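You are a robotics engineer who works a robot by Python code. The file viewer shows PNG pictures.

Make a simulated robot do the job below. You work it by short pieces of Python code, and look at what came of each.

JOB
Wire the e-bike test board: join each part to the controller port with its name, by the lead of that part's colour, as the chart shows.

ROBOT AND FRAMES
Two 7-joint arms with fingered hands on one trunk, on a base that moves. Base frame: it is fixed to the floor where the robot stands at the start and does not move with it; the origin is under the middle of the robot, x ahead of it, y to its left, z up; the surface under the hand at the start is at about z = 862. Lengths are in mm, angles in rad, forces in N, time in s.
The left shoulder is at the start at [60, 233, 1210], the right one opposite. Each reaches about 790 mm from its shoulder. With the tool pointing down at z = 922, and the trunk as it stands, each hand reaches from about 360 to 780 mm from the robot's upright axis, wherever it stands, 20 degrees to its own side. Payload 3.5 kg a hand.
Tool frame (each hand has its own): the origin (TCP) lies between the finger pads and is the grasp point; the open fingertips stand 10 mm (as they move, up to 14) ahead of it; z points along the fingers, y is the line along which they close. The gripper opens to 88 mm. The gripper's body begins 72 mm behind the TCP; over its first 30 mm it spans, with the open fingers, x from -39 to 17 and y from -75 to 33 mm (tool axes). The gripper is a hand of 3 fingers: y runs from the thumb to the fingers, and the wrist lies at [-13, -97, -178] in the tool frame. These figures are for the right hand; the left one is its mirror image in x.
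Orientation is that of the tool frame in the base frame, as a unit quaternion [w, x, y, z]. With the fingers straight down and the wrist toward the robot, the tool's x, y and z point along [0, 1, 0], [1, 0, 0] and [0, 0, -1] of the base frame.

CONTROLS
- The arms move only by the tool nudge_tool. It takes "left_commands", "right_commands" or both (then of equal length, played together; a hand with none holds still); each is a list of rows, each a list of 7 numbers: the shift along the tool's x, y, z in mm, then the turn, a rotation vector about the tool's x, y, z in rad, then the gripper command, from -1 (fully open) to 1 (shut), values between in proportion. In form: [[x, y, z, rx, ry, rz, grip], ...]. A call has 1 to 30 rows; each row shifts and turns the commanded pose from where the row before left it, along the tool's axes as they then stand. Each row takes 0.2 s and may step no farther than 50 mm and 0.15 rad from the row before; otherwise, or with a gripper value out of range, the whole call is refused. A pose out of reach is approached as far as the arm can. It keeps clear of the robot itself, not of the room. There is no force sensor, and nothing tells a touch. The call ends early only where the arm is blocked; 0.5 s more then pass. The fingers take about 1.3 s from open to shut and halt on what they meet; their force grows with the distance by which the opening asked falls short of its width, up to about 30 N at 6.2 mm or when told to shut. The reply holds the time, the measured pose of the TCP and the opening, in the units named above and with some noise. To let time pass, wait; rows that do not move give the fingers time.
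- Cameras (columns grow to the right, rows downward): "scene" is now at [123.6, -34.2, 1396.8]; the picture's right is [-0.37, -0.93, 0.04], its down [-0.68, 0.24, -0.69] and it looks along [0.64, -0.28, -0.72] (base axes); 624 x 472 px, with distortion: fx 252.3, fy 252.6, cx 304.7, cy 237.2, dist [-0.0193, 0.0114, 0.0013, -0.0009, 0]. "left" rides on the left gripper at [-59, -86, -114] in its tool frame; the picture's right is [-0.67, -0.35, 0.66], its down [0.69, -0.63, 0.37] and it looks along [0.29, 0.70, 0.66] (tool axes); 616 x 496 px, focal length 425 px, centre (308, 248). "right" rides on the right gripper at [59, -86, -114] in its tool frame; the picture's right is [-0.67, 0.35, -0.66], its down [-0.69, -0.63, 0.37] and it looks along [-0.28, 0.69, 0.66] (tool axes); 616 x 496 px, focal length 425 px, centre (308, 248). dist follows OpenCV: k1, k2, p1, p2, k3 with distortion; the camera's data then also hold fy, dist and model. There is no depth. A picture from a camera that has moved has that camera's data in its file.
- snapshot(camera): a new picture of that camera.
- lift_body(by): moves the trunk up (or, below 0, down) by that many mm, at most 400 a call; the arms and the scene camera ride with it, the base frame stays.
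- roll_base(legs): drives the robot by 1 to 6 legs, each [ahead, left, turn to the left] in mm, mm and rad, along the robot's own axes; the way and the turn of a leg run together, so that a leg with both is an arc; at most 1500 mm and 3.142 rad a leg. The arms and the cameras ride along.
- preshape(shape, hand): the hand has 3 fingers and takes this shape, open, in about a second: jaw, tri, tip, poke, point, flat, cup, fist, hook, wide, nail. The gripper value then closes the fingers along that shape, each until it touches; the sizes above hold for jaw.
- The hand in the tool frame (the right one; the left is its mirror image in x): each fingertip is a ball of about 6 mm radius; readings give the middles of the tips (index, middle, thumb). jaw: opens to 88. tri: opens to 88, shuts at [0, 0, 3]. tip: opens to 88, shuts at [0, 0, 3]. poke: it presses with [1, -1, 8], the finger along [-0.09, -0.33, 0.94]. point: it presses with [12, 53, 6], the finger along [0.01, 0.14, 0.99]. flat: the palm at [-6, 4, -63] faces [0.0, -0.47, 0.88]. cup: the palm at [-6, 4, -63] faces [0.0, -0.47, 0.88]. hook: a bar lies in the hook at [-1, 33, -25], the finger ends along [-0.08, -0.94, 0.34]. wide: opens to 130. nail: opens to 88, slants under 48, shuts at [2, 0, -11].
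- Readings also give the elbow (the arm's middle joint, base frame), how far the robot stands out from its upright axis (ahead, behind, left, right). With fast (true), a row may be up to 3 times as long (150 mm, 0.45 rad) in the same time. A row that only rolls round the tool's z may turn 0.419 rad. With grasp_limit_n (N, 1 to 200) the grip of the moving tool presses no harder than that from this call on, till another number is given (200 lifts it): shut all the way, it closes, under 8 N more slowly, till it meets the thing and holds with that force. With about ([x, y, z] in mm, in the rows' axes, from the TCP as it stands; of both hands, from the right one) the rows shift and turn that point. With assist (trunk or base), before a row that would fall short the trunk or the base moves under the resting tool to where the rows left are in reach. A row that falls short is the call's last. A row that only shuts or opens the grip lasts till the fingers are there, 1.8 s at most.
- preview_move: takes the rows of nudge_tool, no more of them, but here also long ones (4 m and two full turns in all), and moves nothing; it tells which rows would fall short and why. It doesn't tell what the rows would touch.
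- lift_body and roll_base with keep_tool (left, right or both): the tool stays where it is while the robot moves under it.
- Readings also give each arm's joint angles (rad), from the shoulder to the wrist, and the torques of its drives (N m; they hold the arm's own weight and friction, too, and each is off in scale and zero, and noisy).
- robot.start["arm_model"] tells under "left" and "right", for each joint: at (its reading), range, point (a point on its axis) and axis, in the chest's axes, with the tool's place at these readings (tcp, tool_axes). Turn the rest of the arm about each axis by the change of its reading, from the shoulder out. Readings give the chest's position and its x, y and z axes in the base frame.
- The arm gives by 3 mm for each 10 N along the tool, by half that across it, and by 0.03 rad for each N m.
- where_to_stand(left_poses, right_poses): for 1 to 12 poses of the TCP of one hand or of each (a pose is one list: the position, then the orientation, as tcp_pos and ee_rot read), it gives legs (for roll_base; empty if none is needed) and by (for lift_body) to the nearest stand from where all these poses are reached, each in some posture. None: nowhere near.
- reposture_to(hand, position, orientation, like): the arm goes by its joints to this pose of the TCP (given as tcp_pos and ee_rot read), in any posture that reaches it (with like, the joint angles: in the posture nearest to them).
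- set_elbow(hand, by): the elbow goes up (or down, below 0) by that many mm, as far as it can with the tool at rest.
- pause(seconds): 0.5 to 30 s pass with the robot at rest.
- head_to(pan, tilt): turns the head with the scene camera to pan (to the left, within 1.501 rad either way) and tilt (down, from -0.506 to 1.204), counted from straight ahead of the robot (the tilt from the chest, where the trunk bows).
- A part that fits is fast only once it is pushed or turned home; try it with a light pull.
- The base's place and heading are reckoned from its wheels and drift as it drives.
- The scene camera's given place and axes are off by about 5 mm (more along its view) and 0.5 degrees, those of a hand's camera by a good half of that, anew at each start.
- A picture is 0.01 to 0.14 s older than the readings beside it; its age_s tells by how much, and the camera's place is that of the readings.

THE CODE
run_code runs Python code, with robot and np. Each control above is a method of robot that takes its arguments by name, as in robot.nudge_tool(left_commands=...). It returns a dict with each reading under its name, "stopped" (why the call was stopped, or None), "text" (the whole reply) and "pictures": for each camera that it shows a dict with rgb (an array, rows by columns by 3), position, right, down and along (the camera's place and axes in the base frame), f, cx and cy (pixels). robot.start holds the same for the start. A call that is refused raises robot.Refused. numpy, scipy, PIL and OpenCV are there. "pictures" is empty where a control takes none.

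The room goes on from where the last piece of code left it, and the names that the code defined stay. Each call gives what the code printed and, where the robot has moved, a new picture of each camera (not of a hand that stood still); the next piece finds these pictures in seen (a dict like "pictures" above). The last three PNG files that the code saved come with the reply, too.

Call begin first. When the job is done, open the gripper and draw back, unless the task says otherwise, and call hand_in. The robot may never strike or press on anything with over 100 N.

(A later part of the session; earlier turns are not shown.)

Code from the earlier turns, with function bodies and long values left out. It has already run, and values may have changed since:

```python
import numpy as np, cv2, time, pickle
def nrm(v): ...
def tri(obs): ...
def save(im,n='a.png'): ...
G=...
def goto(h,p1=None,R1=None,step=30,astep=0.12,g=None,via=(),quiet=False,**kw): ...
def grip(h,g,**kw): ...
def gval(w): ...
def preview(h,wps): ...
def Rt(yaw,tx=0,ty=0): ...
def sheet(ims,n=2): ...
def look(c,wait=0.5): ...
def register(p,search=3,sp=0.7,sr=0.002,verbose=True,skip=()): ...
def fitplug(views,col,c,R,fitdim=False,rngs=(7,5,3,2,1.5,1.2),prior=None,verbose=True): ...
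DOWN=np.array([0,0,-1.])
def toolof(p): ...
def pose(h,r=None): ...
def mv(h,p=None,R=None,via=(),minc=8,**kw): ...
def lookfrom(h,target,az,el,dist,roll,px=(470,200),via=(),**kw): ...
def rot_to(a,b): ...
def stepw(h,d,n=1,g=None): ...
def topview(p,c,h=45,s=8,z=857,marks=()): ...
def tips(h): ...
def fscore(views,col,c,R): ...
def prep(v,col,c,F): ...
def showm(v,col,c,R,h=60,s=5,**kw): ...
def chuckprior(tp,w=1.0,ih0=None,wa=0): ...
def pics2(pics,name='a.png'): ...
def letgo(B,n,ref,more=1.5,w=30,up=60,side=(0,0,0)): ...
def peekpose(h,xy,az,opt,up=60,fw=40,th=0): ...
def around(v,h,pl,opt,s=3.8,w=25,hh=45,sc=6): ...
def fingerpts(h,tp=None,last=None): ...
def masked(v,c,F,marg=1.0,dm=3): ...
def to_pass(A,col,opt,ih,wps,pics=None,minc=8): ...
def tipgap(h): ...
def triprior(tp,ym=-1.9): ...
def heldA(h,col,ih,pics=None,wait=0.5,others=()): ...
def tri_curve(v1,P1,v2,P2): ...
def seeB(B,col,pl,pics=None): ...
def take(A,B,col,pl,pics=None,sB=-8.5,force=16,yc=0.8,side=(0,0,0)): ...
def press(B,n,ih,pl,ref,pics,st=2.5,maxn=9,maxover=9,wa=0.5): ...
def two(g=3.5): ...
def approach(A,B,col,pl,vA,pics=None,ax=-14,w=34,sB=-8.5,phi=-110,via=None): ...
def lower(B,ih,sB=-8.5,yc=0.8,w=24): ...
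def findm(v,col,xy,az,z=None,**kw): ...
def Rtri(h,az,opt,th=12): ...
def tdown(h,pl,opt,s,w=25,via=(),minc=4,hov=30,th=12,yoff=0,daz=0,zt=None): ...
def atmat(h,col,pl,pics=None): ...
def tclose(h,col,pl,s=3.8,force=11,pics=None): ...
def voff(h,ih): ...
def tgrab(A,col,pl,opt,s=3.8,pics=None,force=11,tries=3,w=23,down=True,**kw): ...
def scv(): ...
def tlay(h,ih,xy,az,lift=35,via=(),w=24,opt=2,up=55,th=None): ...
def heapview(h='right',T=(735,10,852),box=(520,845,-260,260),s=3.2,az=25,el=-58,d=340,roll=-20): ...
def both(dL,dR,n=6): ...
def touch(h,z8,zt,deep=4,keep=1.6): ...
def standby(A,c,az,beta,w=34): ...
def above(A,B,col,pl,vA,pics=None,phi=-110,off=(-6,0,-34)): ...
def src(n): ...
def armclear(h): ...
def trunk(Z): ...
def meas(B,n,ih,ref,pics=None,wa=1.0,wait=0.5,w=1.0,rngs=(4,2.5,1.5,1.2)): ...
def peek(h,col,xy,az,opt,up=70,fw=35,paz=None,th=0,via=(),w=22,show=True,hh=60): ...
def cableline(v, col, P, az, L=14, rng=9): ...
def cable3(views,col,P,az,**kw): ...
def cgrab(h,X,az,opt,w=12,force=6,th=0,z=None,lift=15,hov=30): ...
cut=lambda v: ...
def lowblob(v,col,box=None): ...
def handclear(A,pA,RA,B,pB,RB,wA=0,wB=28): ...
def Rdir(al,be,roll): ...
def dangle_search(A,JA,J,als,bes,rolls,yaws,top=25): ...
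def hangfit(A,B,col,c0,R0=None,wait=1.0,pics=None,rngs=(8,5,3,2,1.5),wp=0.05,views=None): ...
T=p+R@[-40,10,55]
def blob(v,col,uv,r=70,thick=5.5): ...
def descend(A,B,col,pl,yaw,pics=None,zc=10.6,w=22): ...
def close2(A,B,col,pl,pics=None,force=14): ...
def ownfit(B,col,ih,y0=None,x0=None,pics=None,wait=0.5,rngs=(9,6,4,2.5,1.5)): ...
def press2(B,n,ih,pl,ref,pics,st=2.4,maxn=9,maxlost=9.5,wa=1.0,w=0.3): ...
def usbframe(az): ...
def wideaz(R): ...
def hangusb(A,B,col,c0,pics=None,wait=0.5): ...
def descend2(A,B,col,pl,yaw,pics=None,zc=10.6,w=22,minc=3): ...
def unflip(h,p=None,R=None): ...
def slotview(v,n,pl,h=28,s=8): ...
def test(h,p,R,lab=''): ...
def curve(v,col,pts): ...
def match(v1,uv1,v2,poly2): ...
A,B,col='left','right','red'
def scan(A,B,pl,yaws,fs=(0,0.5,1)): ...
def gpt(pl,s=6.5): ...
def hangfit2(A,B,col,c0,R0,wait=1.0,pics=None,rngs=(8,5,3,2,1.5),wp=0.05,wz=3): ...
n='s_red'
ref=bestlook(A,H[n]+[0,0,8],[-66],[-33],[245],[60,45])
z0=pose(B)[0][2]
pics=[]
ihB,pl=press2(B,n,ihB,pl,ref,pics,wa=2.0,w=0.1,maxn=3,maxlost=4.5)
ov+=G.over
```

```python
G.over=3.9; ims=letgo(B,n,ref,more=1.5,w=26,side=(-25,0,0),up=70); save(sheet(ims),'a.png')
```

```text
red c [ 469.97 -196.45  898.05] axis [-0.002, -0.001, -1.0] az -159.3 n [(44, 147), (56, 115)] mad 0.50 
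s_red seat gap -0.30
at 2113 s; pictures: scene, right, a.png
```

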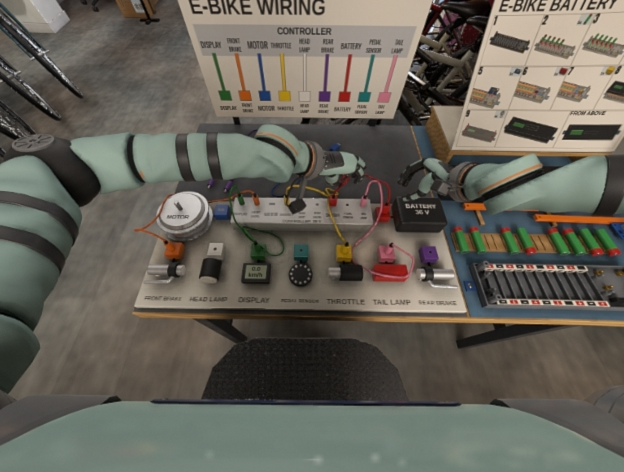

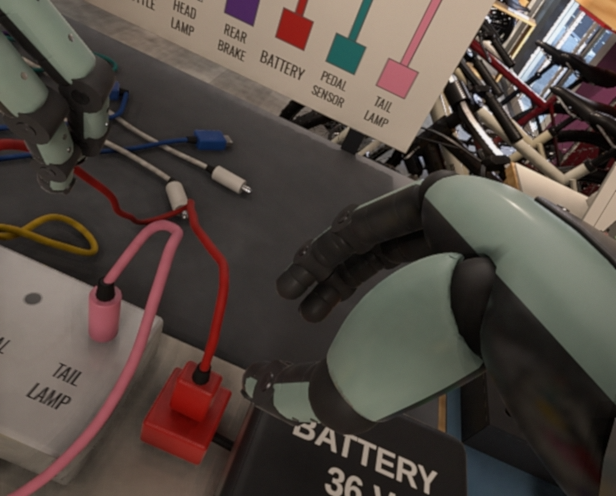

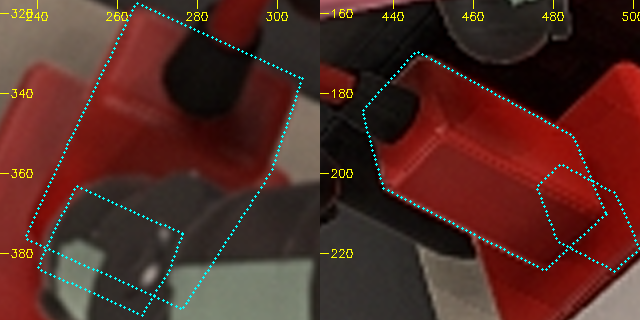

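```python
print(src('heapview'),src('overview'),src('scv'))
p,R=pose(A); goto(A,p+[0,20,70],R,step=12,quiet=True); p,R=pose(B); mv(B,[520,-300,1060],Rt(20),quiet=True)
```

```text
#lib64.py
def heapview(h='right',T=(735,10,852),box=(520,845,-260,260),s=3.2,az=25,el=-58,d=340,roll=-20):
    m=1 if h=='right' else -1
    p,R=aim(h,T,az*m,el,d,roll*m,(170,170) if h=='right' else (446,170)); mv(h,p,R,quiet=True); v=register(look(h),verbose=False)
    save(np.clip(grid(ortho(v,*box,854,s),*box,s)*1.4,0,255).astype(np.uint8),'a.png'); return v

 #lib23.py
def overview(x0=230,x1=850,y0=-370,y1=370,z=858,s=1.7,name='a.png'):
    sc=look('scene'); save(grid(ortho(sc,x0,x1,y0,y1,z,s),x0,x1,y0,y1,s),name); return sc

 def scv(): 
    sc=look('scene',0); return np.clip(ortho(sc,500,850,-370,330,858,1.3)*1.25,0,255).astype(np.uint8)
at 2116 s; pictures: scene, right, left
```

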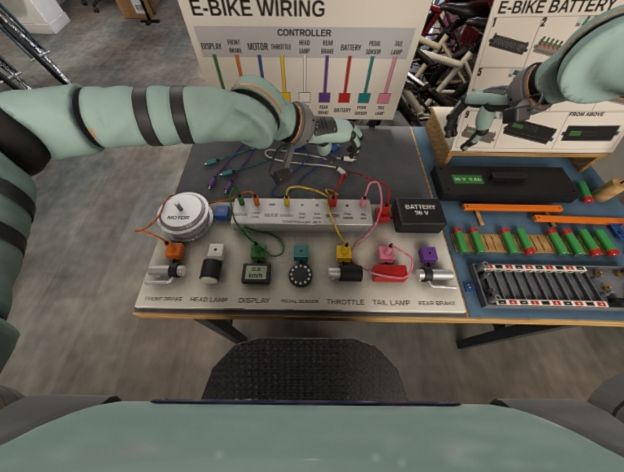

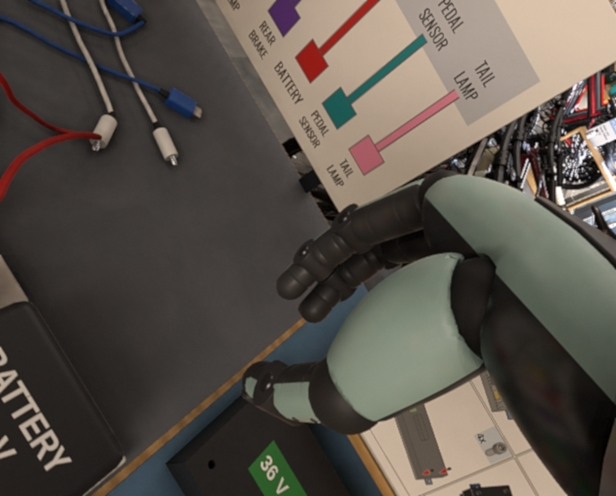

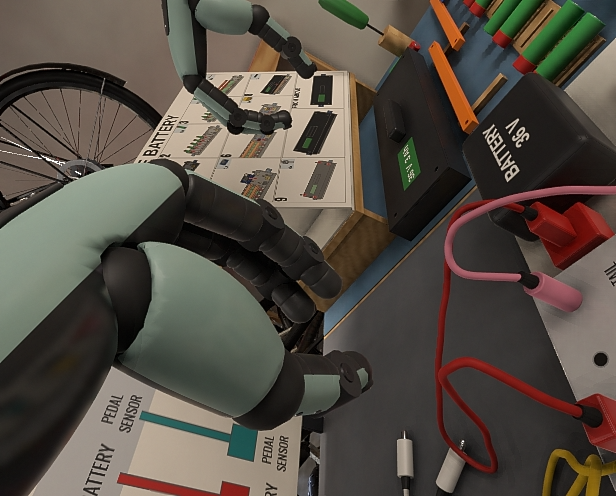

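```python
mv(A,[500,260,1100],Rt(-30),quiet=True); v=heapview('right',T=(700,30,852),box=(510,845,-200,320),s=3.2,d=380)
```

```text
at 2122 s; pictures: scene, right, left, a.png
```

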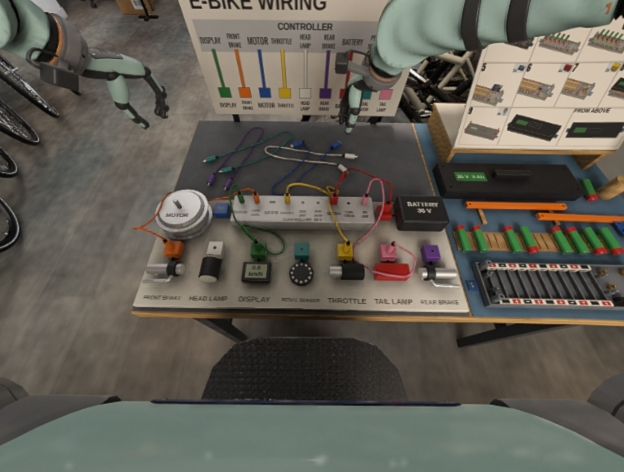

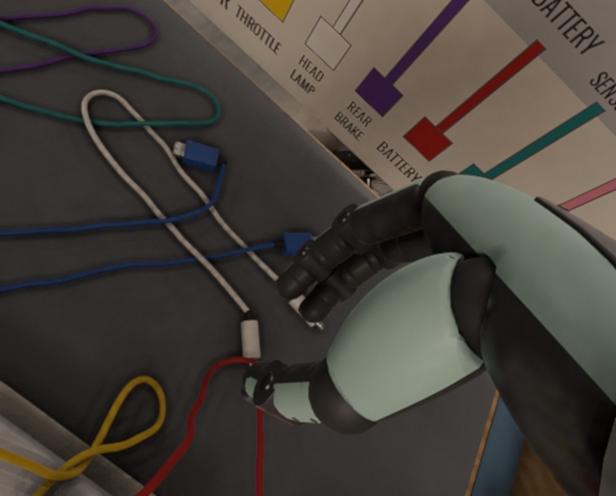

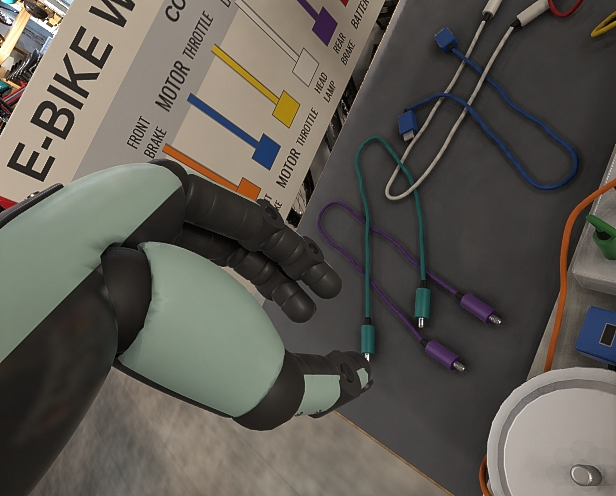

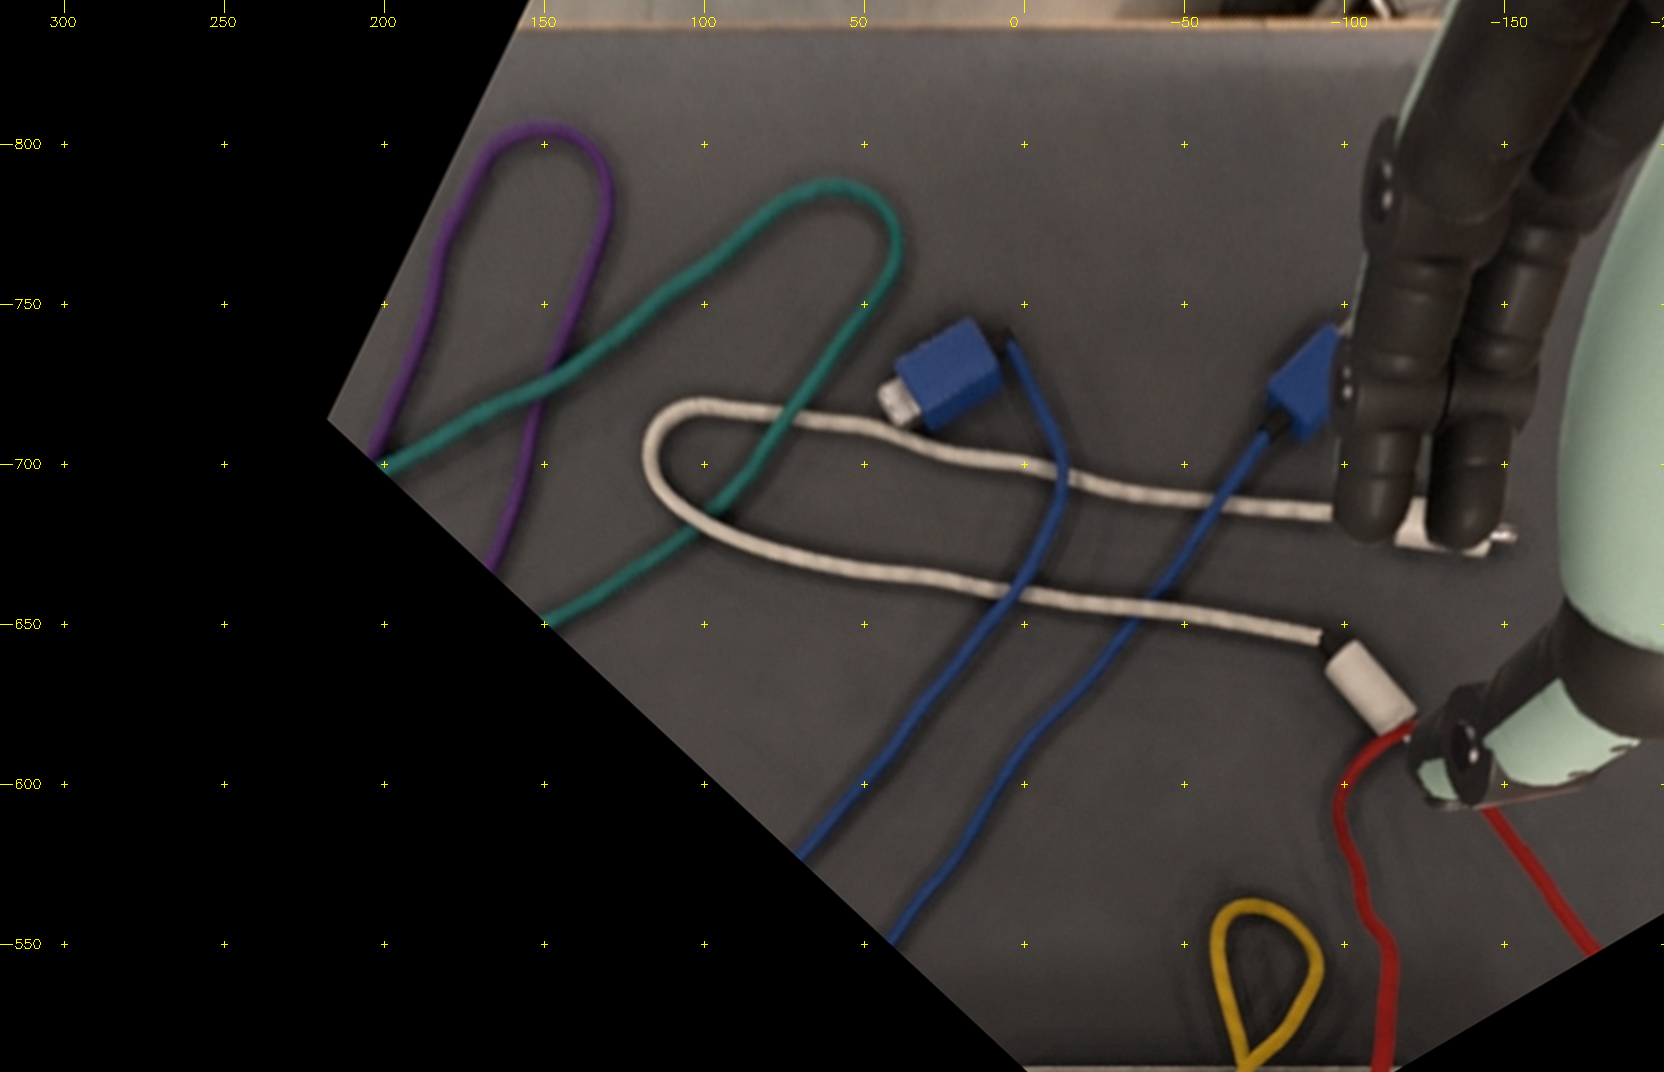

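```python
pl,vv=findm(v,'blue',(730,23),122); print(pl[0])
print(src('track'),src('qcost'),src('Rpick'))
for h,opt in (('left',2),('right',1),('left',1),('right',2)):
  for th in (-20,-10,0,10,20):
    R=Rtri(h,122,opt,th); p=np.array([730,23,861.]); t=preview(h,[(p+[0,0,40],R),(p,R)])['text']; print(h,opt,th,R[:,2].round(2),t[:260].replace('\n',' | '))
```

```text
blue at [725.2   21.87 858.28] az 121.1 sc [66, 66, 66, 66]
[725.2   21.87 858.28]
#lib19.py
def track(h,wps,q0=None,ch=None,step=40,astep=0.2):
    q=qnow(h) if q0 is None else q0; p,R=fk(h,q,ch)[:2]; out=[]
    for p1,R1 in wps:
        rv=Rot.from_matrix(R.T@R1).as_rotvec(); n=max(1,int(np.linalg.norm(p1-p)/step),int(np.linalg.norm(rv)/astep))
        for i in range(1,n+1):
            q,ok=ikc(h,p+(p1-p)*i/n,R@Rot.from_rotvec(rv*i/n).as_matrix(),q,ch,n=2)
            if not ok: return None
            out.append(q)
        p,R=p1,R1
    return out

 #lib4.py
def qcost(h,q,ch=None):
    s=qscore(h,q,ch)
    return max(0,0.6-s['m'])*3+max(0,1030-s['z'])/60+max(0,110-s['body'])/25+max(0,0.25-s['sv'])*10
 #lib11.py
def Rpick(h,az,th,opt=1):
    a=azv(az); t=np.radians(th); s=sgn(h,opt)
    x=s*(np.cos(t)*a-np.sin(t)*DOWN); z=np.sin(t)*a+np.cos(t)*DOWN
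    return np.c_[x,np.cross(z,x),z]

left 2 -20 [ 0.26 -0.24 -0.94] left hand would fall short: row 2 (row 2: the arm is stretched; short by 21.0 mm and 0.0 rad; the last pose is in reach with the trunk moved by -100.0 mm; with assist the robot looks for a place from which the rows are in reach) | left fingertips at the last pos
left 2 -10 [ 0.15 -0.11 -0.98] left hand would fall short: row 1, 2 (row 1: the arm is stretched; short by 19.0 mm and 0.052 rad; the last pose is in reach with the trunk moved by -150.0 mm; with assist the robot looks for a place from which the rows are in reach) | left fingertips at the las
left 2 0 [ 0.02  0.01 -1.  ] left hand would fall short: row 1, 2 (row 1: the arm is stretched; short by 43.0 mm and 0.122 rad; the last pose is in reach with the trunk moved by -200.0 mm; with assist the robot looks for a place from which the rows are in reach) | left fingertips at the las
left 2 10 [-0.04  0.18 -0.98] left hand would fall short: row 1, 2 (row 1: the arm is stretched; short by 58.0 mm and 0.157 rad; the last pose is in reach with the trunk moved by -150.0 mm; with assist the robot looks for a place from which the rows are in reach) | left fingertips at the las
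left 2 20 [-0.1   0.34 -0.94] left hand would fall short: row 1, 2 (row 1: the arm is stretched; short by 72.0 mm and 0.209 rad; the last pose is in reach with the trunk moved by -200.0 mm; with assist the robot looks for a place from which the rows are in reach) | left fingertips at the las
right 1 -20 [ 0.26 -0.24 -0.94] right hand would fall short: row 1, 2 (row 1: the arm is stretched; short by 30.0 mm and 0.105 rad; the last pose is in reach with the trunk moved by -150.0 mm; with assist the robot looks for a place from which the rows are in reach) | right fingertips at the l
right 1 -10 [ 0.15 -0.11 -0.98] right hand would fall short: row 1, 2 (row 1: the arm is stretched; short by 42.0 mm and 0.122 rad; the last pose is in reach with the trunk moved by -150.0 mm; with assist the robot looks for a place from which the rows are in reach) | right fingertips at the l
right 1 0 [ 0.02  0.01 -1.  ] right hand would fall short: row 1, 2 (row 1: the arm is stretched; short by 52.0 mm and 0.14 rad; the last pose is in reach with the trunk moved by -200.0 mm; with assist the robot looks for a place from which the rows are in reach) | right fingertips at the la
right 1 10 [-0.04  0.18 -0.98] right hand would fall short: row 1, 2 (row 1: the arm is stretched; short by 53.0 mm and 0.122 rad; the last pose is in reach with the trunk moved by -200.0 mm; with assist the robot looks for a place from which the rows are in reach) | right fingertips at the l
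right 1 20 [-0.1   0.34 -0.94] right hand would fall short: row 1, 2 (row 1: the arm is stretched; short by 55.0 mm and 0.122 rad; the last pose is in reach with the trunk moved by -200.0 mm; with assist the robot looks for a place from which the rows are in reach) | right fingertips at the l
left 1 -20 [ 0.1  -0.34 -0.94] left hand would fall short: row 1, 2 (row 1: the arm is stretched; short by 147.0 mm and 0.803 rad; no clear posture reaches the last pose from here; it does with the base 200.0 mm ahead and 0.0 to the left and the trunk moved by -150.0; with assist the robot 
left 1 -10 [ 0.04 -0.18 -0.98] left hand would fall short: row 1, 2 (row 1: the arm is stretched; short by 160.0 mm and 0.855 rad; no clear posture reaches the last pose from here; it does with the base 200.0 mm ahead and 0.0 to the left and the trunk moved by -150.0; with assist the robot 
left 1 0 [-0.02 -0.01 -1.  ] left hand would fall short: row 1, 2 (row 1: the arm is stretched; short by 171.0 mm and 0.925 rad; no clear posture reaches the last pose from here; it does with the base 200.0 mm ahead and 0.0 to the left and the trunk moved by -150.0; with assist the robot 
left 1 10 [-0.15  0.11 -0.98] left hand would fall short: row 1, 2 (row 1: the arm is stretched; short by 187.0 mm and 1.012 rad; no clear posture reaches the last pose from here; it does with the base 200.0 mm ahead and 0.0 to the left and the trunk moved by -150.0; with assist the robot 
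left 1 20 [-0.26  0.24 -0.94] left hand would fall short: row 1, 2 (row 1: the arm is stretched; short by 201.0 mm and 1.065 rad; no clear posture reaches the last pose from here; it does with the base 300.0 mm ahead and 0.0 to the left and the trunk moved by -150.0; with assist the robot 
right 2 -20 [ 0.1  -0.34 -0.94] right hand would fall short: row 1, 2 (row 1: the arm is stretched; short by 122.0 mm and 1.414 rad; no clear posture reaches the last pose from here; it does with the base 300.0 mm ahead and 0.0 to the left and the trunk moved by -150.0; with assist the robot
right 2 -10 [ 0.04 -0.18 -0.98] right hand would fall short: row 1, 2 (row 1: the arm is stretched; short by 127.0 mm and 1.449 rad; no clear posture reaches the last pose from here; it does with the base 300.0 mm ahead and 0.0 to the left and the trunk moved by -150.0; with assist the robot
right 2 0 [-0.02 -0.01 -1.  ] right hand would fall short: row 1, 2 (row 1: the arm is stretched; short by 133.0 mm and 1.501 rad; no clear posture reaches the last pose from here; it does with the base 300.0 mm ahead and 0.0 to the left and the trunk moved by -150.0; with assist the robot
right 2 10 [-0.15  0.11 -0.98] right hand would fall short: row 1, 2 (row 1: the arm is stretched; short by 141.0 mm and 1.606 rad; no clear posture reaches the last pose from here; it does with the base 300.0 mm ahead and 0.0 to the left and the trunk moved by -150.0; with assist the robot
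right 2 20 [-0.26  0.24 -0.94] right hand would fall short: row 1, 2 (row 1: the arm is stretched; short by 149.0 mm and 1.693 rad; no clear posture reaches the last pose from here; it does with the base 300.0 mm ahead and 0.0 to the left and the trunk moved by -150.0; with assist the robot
at 2122 s; pictures: scene
```

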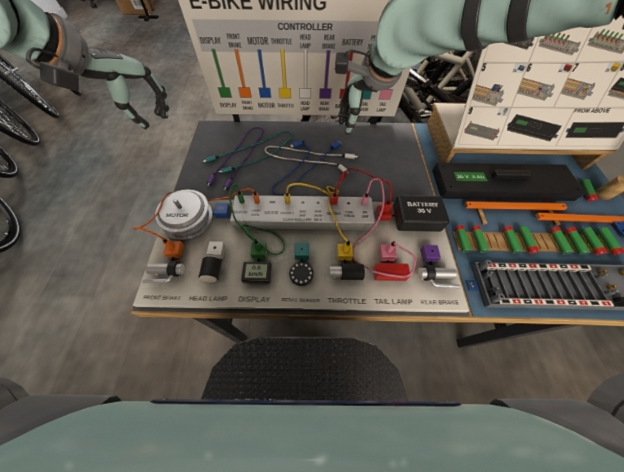

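```python
mv('right',[600,-60,1000],Rt(55),quiet=True); trunk(1130)
for X,az in (((679,-8),343),((642,15),322)):
  for th in (0,10,20):
    R=Rtri('right',az,2,th); p=np.array([*X,861.]); t=preview('right',[(p+[0,0,30],R),(p,R)])['text']; print(X,th,R[:,2].round(2),t[:160].replace('\n',' | ')); test('right',p,R)
```

```text
trunk [  18.  -10. 1132.] (287.6, 'arm0', 'parts') (177.3, 'arm11', 'stand')
(679, -8) 0 [ 0.01  0.03 -1.  ] right hand would fall short: row 1, 2 (row 1: the arm is stretched; short by 13.0 mm and 0.035 rad; the last pose is in reach with the trunk moved by -150.0 mm;
 right [679.  -8. 861.] None
(679, -8) 10 [ 0.18  0.01 -0.98] every row is in reach | right fingertips at the last pose, as now bent (base frame): [[652.0, -270.0, 857.0], [664.0, -275.0, 859.0], [642.0, -308.0, 856.0]]
 right [679.  -8. 861.] (np.float64(1.45), array([ 1.49,  0.33, -1.15,  0.58,  2.09, -0.98, -0.74]), [(1.6, 'itip', 'table')])
(679, -8) 20 [ 0.35 -0.   -0.94] every row is in reach | right fingertips at the last pose, as now bent (base frame): [[652.0, -270.0, 856.0], [664.0, -275.0, 861.0], [643.0, -308.0, 856.0]]
 right [679.  -8. 861.] (np.float64(0.92), array([ 1.47,  0.46, -1.31,  0.89,  1.89, -0.69, -0.65]), [(0.9, 'itip', 'table')])
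(642, 15) 0 [ 0.02  0.02 -1.  ] every row is in reach | right fingertips at the last pose, as now bent (base frame): [[625.0, -244.0, 857.0], [635.0, -254.0, 857.0], [602.0, -276.0, 857.0]]
 right [642.  15. 861.] (np.float64(0.65), array([ 1.57,  0.45, -1.47,  0.96,  1.89, -0.77,  0.07]), [(2.3, 'ttip', 'table')])
(642, 15) 10 [ 0.18 -0.06 -0.98] every row is in reach | right fingertips at the last pose, as now bent (base frame): [[625.0, -244.0, 857.0], [635.0, -254.0, 859.0], [603.0, -277.0, 857.0]]
 right [642.  15. 861.] (np.float64(0.84), array([ 1.65,  0.49, -1.63,  1.12,  1.55, -0.62,  0.35]), [(1.6, 'itip', 'table')])
(642, 15) 20 [ 0.33 -0.13 -0.94] every row is in reach | right fingertips at the last pose, as now bent (base frame): [[626.0, -244.0, 856.0], [635.0, -254.0, 861.0], [603.0, -277.0, 856.0]]
 right [642.  15. 861.] (np.float64(0.75), array([ 1.67,  0.5 , -1.7 ,  1.24,  1.14, -0.63,  0.7 ]), [(0.9, 'itip', 'table')])
at 2127 s; pictures: scene, right
```

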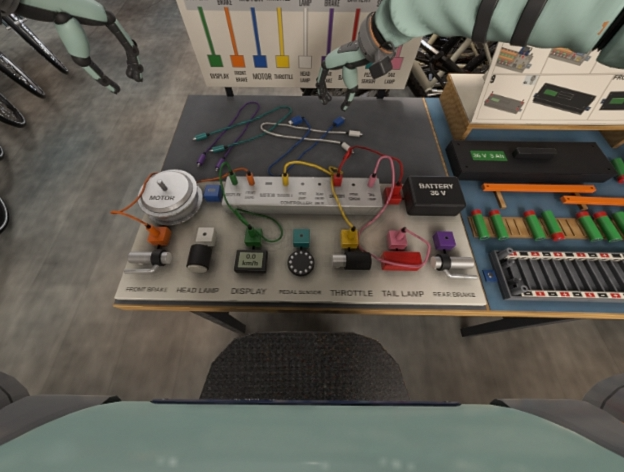

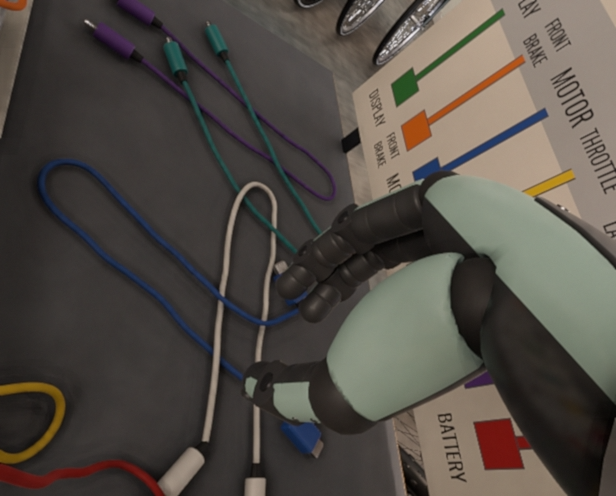

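```python
grip('right',gval(14)); v0=register(look('right'),verbose=False)
p,R=peekpose('right',(670,-5),300,2,up=70,fw=35,th=15); mv('right',p,R,quiet=True); v1=register(look('right'),verbose=False)
p,R=peekpose('right',(675,-8),343,2,up=45,fw=25,th=17); mv('right',p,R,quiet=True); v2=register(look('right'),verbose=False)
print(v0['position'],v1['position'],v2['position'])
for P,az in (([679,-8,858],343),([643,14,856],322)):
    try: cable3([v0,v1,v2],'blue',P,az,L=9)
    except Exception as e: print(e)
save(sheet([topview(x,[680,0],55,5,858,[]) for x in (v0,v1,v2)],3),'a.png')
```

```text
[ 503.05  -97.32 1116.23] [ 570.99    0.51 1030.72] [ 582.26  -71.56 1004.66]
cable [678.9  -8.2 854.2] dir [ 0.92 -0.39 -0.02] az -23 angle 2
cable [644.4  15.8 852.5] dir [ 0.77 -0.63  0.07] az -39 angle 1
at 2133 s; pictures: scene, right, a.png
```

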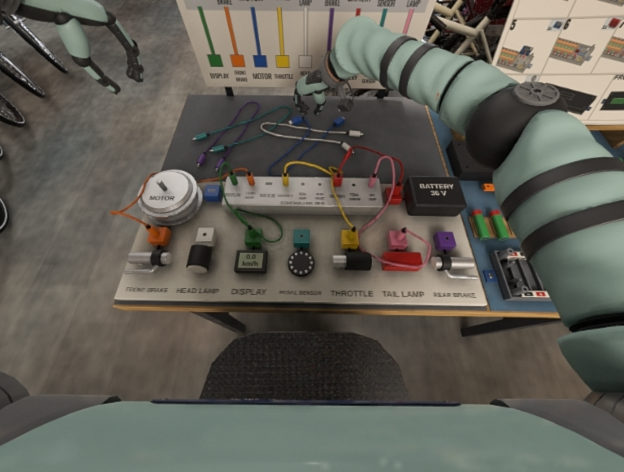

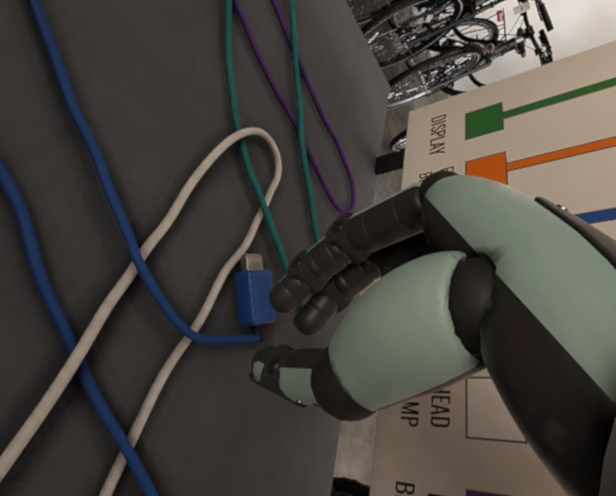

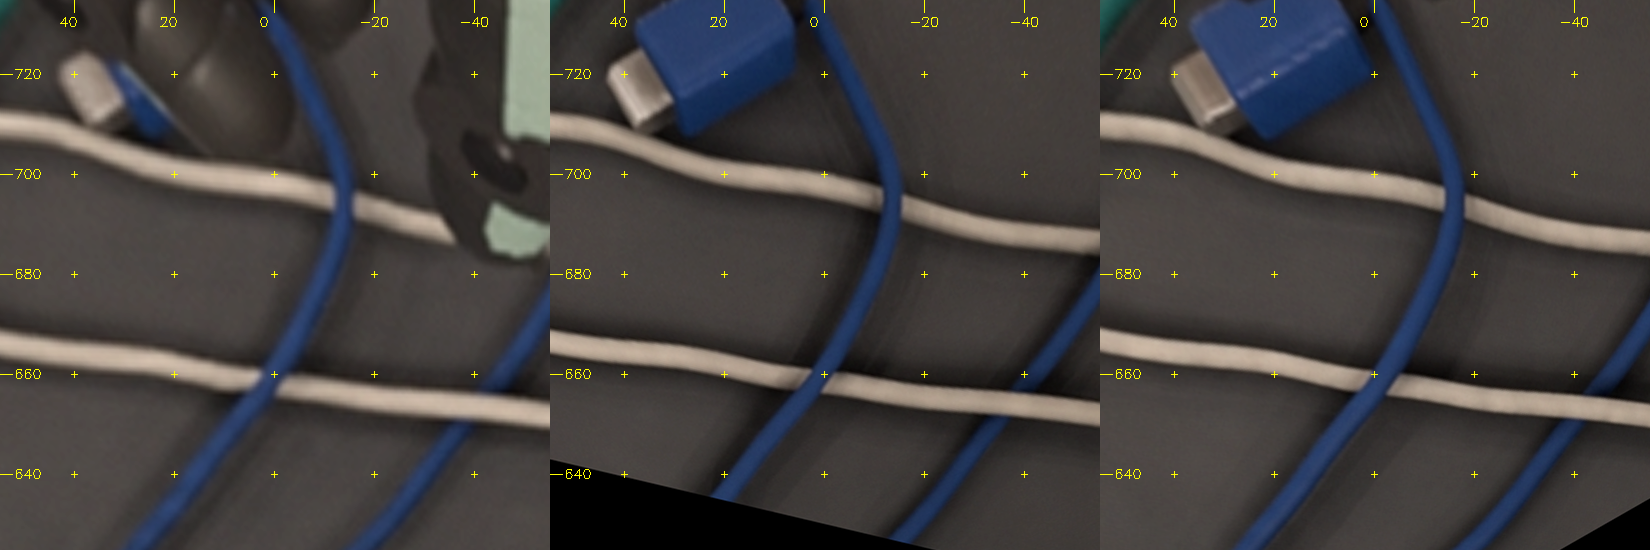

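```python
cgrab('right',[678.5,-9.4,857],338,2,w=13,force=5,th=14,lift=18)
```

```text
touch at 860.2 over 3.6 now 862.1
   down err [-0.37 -1.66  1.5 ] [ 1.56  0.46 -1.46  0.87  2.04 -0.69 -0.54]
width 0.4 [[9.3, 1.7, 3.8], [-8.1, 3.8, 5.5], [-1.3, -6.1, 4.0]]
w 0.4 i [9.3 1.7 3.8] m [-7.1  4.4  5.2] t [ 0.2 -5.5  4.1]
at 2142 s; pictures: scene, right, b.png
```

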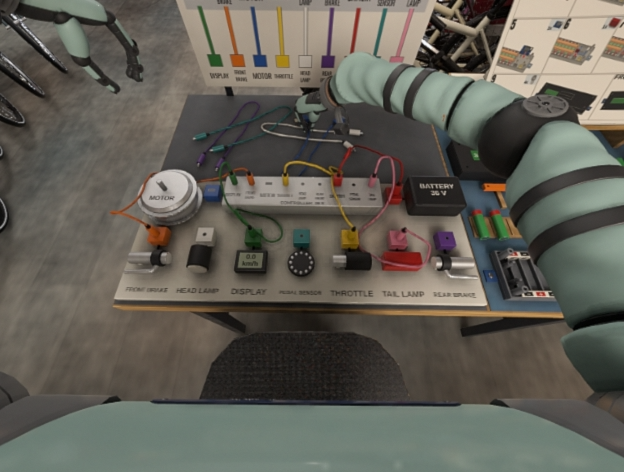

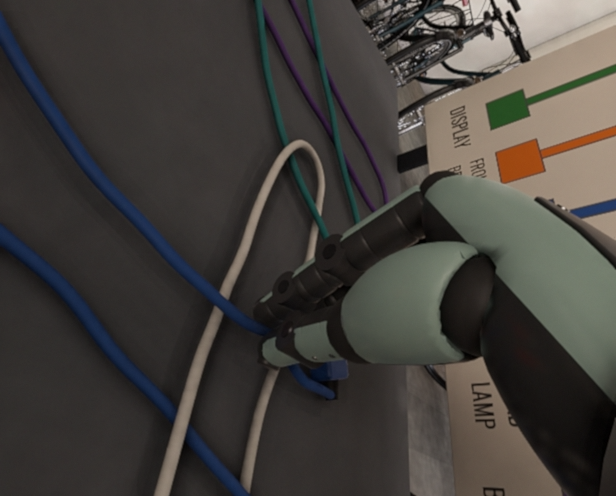

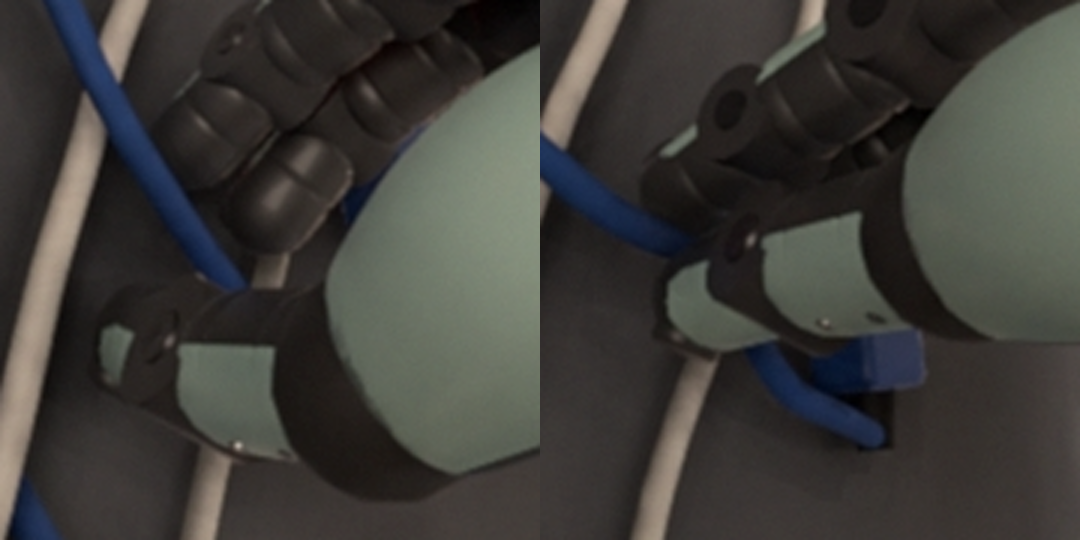

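```python
A,B,col='right','left','blue'
p,R=pose(A); goto(A,p+[-15,5,45],R,step=8,quiet=True); goto(A,[620,20,990],R,step=12,quiet=True); print(tips(A))
trunk(1170)
T=pose(A)[0]+[30,-10,-50]; vB=lookfrom(B,T,-75,-20,230,40,px=(470,230)); vA=register(look(A,0),verbose=False)
```

```text
w 0.4 i [8.5 2.4 3. ] m [-7.1  4.4  5.2] t [ 0.2 -5.5  4.1]
trunk [   7.  -10. 1169.] (299.8, 'arm13', 'axle') (183.6, 'arm13', 'rel_c_red')
Traceback (most recent call last):
  File "code363", line 4, in <module>
    T=pose(A)[0]+[30,-10,-50]; vB=lookfrom(B,T,-75,-20,230,40,px=(470,230)); vA=register(look(A,0),verbose=False)
                                  ~~~~~~~~^^^^^^^^^^^^^^^^^^^^^^^^^^^^^^^^^
RuntimeError: left hand would fall short: row 1 (row 1: the arm is stretched; short by 14.0 mm and 0.052 rad; the last pose is in reach with the trunk moved by -150.0 mm; with assist the robot looks for a place from which the rows are in reach)
left fingertips at the last pose, as now bent (base frame): [[667.0,
at 2147 s; pictures: scene, right
```

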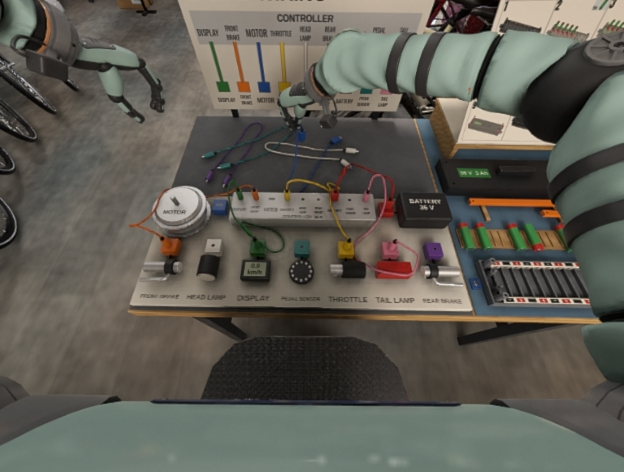

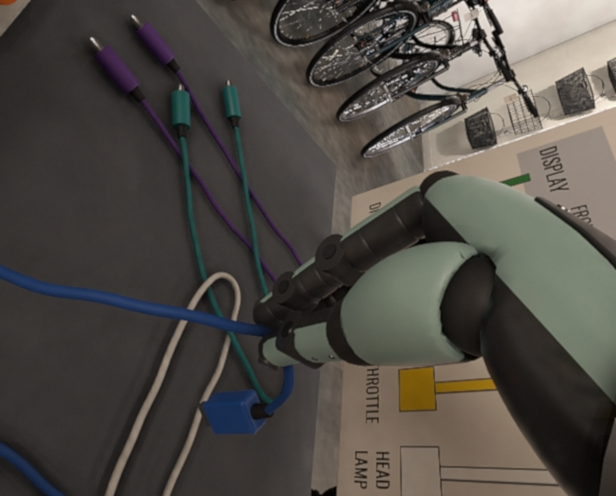

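```python
print(pose(A)[1].round(2))
for al,be,ro in ((80,45,0),(90,45,20),(100,45,0),(100,40,30),(75,45,-20),(110,45,10)):
    R=Rdir(al,be,ro); print(al,be,ro,(-R[:,0]).round(2),R[:,1].round(2),end=' '); test(A,[545,40,1020],R)
```

```text
[[-0.9   0.35  0.25]
 [ 0.36  0.93 -0.02]
 [-0.24  0.07 -0.97]]
80 45 0 [ 0.98 -0.17 -0.  ] [0.12 0.7  0.71]  right [ 545.   40. 1020.] (np.float64(0.03), array([ 1.03,  0.58, -0.73,  1.45,  2.27, -0.77, -0.84]), [(86.7, 'cam', 'rel_c_red')])
90 45 20 [ 0.94 -0.24 -0.24] [0.34 0.66 0.66]  right [ 545.   40. 1020.] (0.0, array([ 1.05,  0.6 , -0.77,  1.45,  2.24, -0.71, -0.56]), [(89.3, 'ttip', 'rel_c_yellow')])
100 45 0 [0.98 0.17 0.  ] [-0.12  0.7   0.71]  right [ 545.   40. 1020.] (np.float64(0.62), array([ 1.11,  0.3 , -0.4 ,  0.99,  2.46, -1.56, -0.83]), [(72.2, 'arm10', 'rel_s_red')])
100 40 30 [ 0.91 -0.17 -0.38] [0.4  0.64 0.66]  right [ 545.   40. 1020.] (np.float64(0.33), array([ 1.01,  0.5 , -0.64,  1.33,  2.33, -0.92, -0.5 ]), [(73.9, 'arm8', 'bat')])
75 45 -20 [ 0.97 -0.01  0.24] [-0.16  0.73  0.66]  right [ 545.   40. 1020.] (np.float64(0.18), array([ 1.04,  0.51, -0.64,  1.36,  2.32, -1.02, -1.06]), [(72.5, 'cam', 'rel_c_pink')])
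110 45 10 [ 0.97  0.22 -0.12] [-0.07  0.71  0.7 ]  right [ 545.   40. 1020.] (np.float64(0.99), array([ 1.17,  0.23, -0.3 ,  0.84,  2.46, -1.74, -0.69]), [(73.0, 'arm8', 'rel_s_red')])
at 2147 s; pictures: none, as the robot has not moved
```

```python
mv(A,[530,50,1020],Rdir(85,45,0),step=12,astep=0.06)
Jg=pose(A)[0]+[40,15,-35]; grip(B,gval(32))
mv(B,Jg+[10,60,35],Rt(-55),minc=8)
vB=register(look(B,1.5),verbose=False); vA=register(look(A,0),verbose=False)
```

```text
right at [ 530.16   48.72 1021.2 ] err [ 0.16 -1.28  1.2 ] ang 0.002 w 0.4
   q [ 1.11  0.62 -0.86  1.44  2.48 -0.75 -0.97] clr (86.4, 'cam', 'rel_c_red')
left at [ 579.92  121.59 1020.1 ] err [-0.24 -2.12 -1.1 ] ang 0.008 w 30.9
   q [ 1.57  1.02 -1.33  1.5   2.08 -1.04  0.07] clr (50.6, 'idip', 'right_mtip')
at 2156 s; pictures: scene, right, left
```

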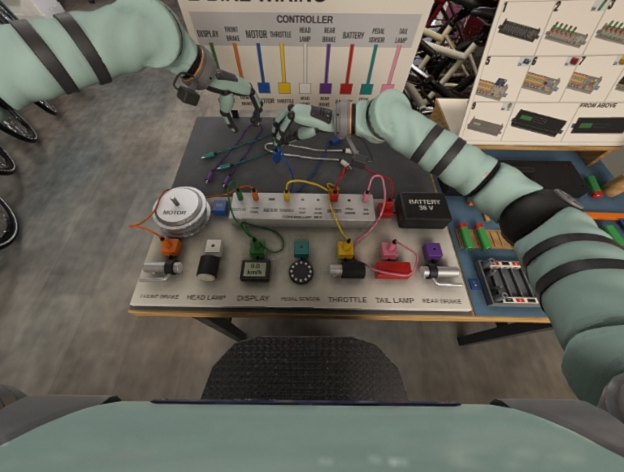

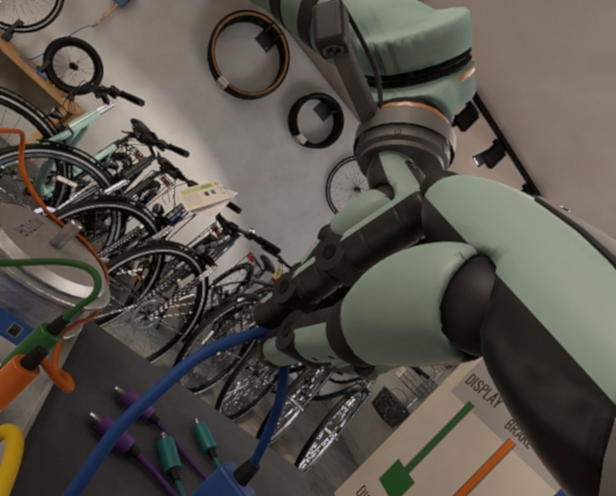

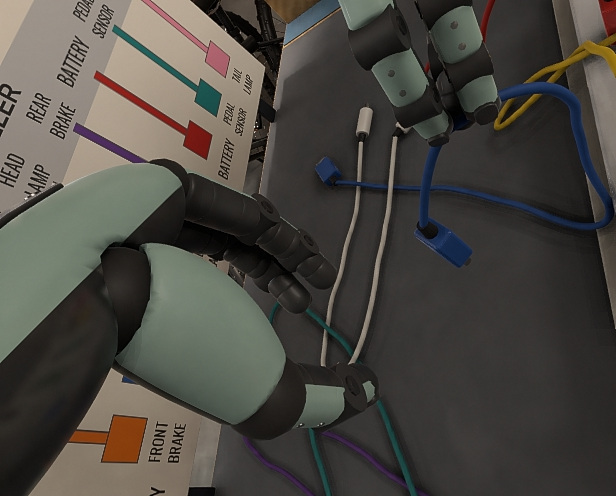

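```python
J,e=tri([(vB,np.array([425,224.])),(vA,np.array([254,463.]))]); C,e2=tri([(vB,np.array([444,246.])),(vA,np.array([222,490.]))]); ax=nrm(C-J); print(J,e,C,e2,ax,pose(A)[0])
def hangusb2(A,B,col,c0,ax,pics=None,wait=0.5):
    vB=register(look(B,wait),verbose=False); vA=register(look(A,0),verbose=False); tb=toolof(vB); F=[fingerpts(B,tb),fingerpts(A,toolof(vA))]
    V=[prep(x,col,c0,F) for x in(vB,vA)]; best=[]
    for az in range(0,180,30):
        q=fitplug(V,col,c0,rot_to(DOWN,ax)@usbframe(az),prior=lambda c,R:np.r_[(c-c0)*0.1,(R[:,2]-ax)*5],verbose=False,rngs=(8,5,3,2,1.5)); best.append((fscore(V,col,*q),q))
    best.sort(key=lambda b:-b[0]); print([(round(s),round(wideaz(q[1]))) for s,q in best]); q=best[0][1]; ih=(tb[1].T@(q[0]-tb[0]),tb[1].T@q[1])
    print('   at',q[0].round(1),q[1][:,2].round(2).tolist(),'wide az %.0f'%wideaz(q[1]),'sc',[round(fscore([x],col,*q)) for x in V]); G.V=V
    if pics is not None: pics+=[showm(x,col,*q,h=55,s=4) for x in V]
    return ih,q
pics=[]; ih,pl=hangusb2(A,B,col,C,ax,pics); save(sheet(pics),'a.png'); scan(A,B,pl,(-100,-85,-70,-55,-40,-25,-10,5,20),fs=(-0.3,0,0.5))
```

```text
[567.24  61.29 967.66] [array([-1.8, -0.5]), array([-2. , -0.4])] [567.41  64.85 948.43] [array([-2.7, -0.8]), array([-3.1, -0.7])] [ 0.01  0.18 -0.98] [ 529.96   48.69 1021.  ]
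[(114, 137), (114, 137), (92, 130), (71, 47), (54, 56), (54, 49)]
   at [567.9  61.5 945.2] [-0.0, -0.0, -1.0] wide az 137 sc [70, 44]
-100 [(4, 'mpip', 'imcp'), (4, 'mpip', 'imcp'), (4, 'mpip', 'imcp')]
-85 [(9, 'mdip', 'palm'), (9, 'mdip', 'palm'), (9, 'mdip', 'palm')]
-70 [(9, 'mdip', 'palm'), (9, 'mdip', 'palm'), (9, 'mdip', 'palm')]
-55 [(5, 'mtip', 'thenar'), (5, 'mtip', 'thenar'), (5, 'mtip', 'thenar')]
-40 [(-2, 'mtip', 'thenar'), (-1, 'mtip', 'thenar'), (-1, 'mtip', 'thenar')]
-25 [(-8, 'mtip', 'thenar'), (-8, 'mtip', 'thenar'), (-8, 'mtip', 'thenar')]
-10 [(-13, 'mtip', 'thenar'), (-13, 'mtip', 'thenar'), (-13, 'mtip', 'thenar')]
5 [(-16, 'mdip', 'thenar'), (-16, 'mdip', 'thenar'), (-16, 'mdip', 'thenar')]
20 [(-21, 'mpip', 'palm2'), (-21, 'mpip', 'palm2'), (-21, 'mpip', 'palm2')]
at 2156 s; pictures: scene, a.png
```

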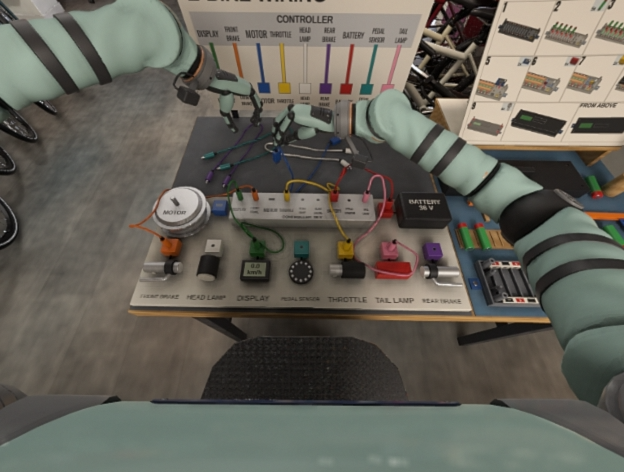

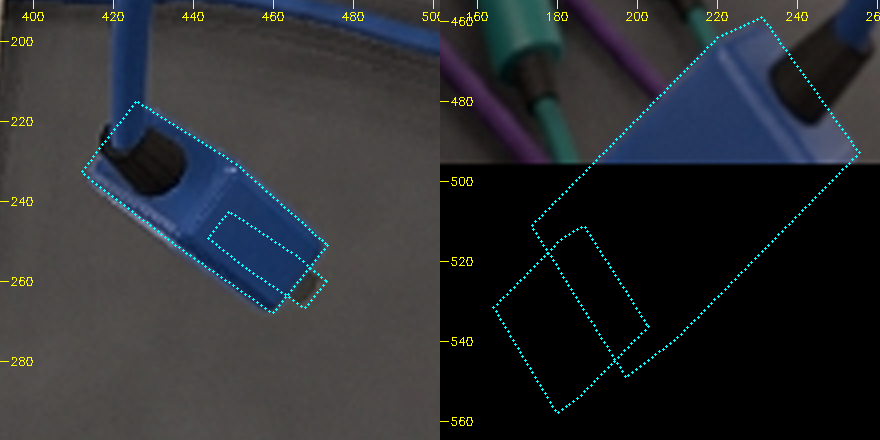

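```python
for al,be,ro in ((80,25,-20),(80,15,-20),(75,25,-25),(70,25,-30),(80,65,-20),(75,70,-25),(60,60,-40),(50,60,-55)):
    R=Rdir(al,be,ro); print(al,be,ro,(-R[:,0]).round(2),R[:,1].round(2),end=' '); test(A,[520,40,1040],R)
for y in (-110,-100,-90,-80): test(B,[565,55,985],Rt(y),y)
```

```text
80 25 -20 [ 0.95 -0.02  0.31] [-0.27  0.45  0.85]  right [ 520.   40. 1040.] (np.float64(1.61), array([ 0.83,  0.27, -0.31,  1.35,  2.44, -1.27, -1.25]), [(22.4, 'arm3', 'parts')])
80 15 -20 [ 0.94 -0.08  0.33] [-0.29  0.3   0.91]  right [ 520.   40. 1040.] (np.float64(2.09), array([ 0.78,  0.12, -0.14,  1.27,  2.49, -1.42, -1.33]), [(-13.0, 'arm8', 'rel_s_pink')])
75 25 -25 [ 0.92 -0.06  0.38] [-0.31  0.48  0.82]  right [ 520.   40. 1040.] (np.float64(1.52), array([ 0.82,  0.31, -0.35,  1.41,  2.4 , -1.17, -1.33]), [(21.4, 'arm3', 'parts')])
70 25 -30 [ 0.89 -0.1   0.45] [-0.34  0.51  0.78]  right [ 520.   40. 1040.] (np.float64(1.38), array([ 0.8 ,  0.35, -0.39,  1.47,  2.36, -1.07, -1.4 ]), [(22.1, 'arm3', 'parts')])
80 65 -20 [0.98 0.14 0.14] [-0.19  0.9   0.4 ]  right [ 520.   40. 1040.] (np.float64(0.1), array([ 1.29,  0.6 , -0.84,  1.39,  2.3 , -1.19, -0.68]), [(100.3, 'ttip', 'rel_c_yellow')])
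75 70 -25 [0.98 0.15 0.14] [-0.19  0.93  0.31]  right [ 520.   40. 1040.] (np.float64(0.04), array([ 1.37,  0.62, -0.92,  1.39,  2.28, -1.19, -0.62]), [(101.2, 'ttip', 'rel_c_yellow')])
60 60 -40 [0.94 0.1  0.32] [-0.22  0.9   0.38]  right [ 520.   40. 1040.] (0.0, array([ 1.29,  0.7 , -0.93,  1.55,  2.16, -0.93, -0.77]), [(100.9, 'ttip', 'rel_c_yellow')])
50 60 -55 [0.9  0.17 0.41] [-0.31  0.91  0.29]  right [ 520.   40. 1040.] (0.0, array([ 1.31,  0.69, -0.93,  1.57,  2.09, -0.99, -0.79]), [(102.0, 'itip', 'rel_c_yellow')])
-110 left [565.  55. 985.] (np.float64(0.55), array([ 1.4 ,  0.5 , -0.81,  0.9 ,  2.39, -1.91, -0.67]), [(79.6, 'itip', 'rel_c_yellow')])
-100 left [565.  55. 985.] (np.float64(0.26), array([ 1.4 ,  0.59, -0.92,  1.05,  2.35, -1.68, -0.58]), [(80.9, 'itip', 'rel_c_yellow')])
-90 left [565.  55. 985.] (np.float64(0.04), array([ 1.4 ,  0.67, -1.  ,  1.18,  2.28, -1.48, -0.46]), [(82.5, 'itip', 'rel_c_yellow')])
-80 left [565.  55. 985.] (0.0, array([ 1.43,  0.75, -1.11,  1.3 ,  2.2 , -1.28, -0.32]), [(84.4, 'itip', 'rel_c_yellow')])
at 2156 s; pictures: none, as the robot has not moved
```

```python
R=Rdir(50,64,-52); print((-R[:,0]).round(2),R[:,1].round(2),R[:,2].round(2))
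mv(B,[585,135,1030],Rt(-70),quiet=True)
mv(A,[520,40,1035],R,step=10,astep=0.05)
vB=register(look(B,1.5),verbose=False); vA=register(look(A,0),verbose=False)
```

```text
[0.93 0.15 0.35] [-0.25  0.93  0.27] [ 0.28  0.34 -0.9 ]
right at [ 519.61   39.97 1033.5 ] err [-0.39 -0.03 -1.5 ] ang 0.004 w 0.4
   q [ 1.47  0.75 -1.15  1.57  2.19 -0.85 -0.77] clr (65.5, 'mdip', 'left_ipip')
at 2162 s; pictures: scene, right, left
```

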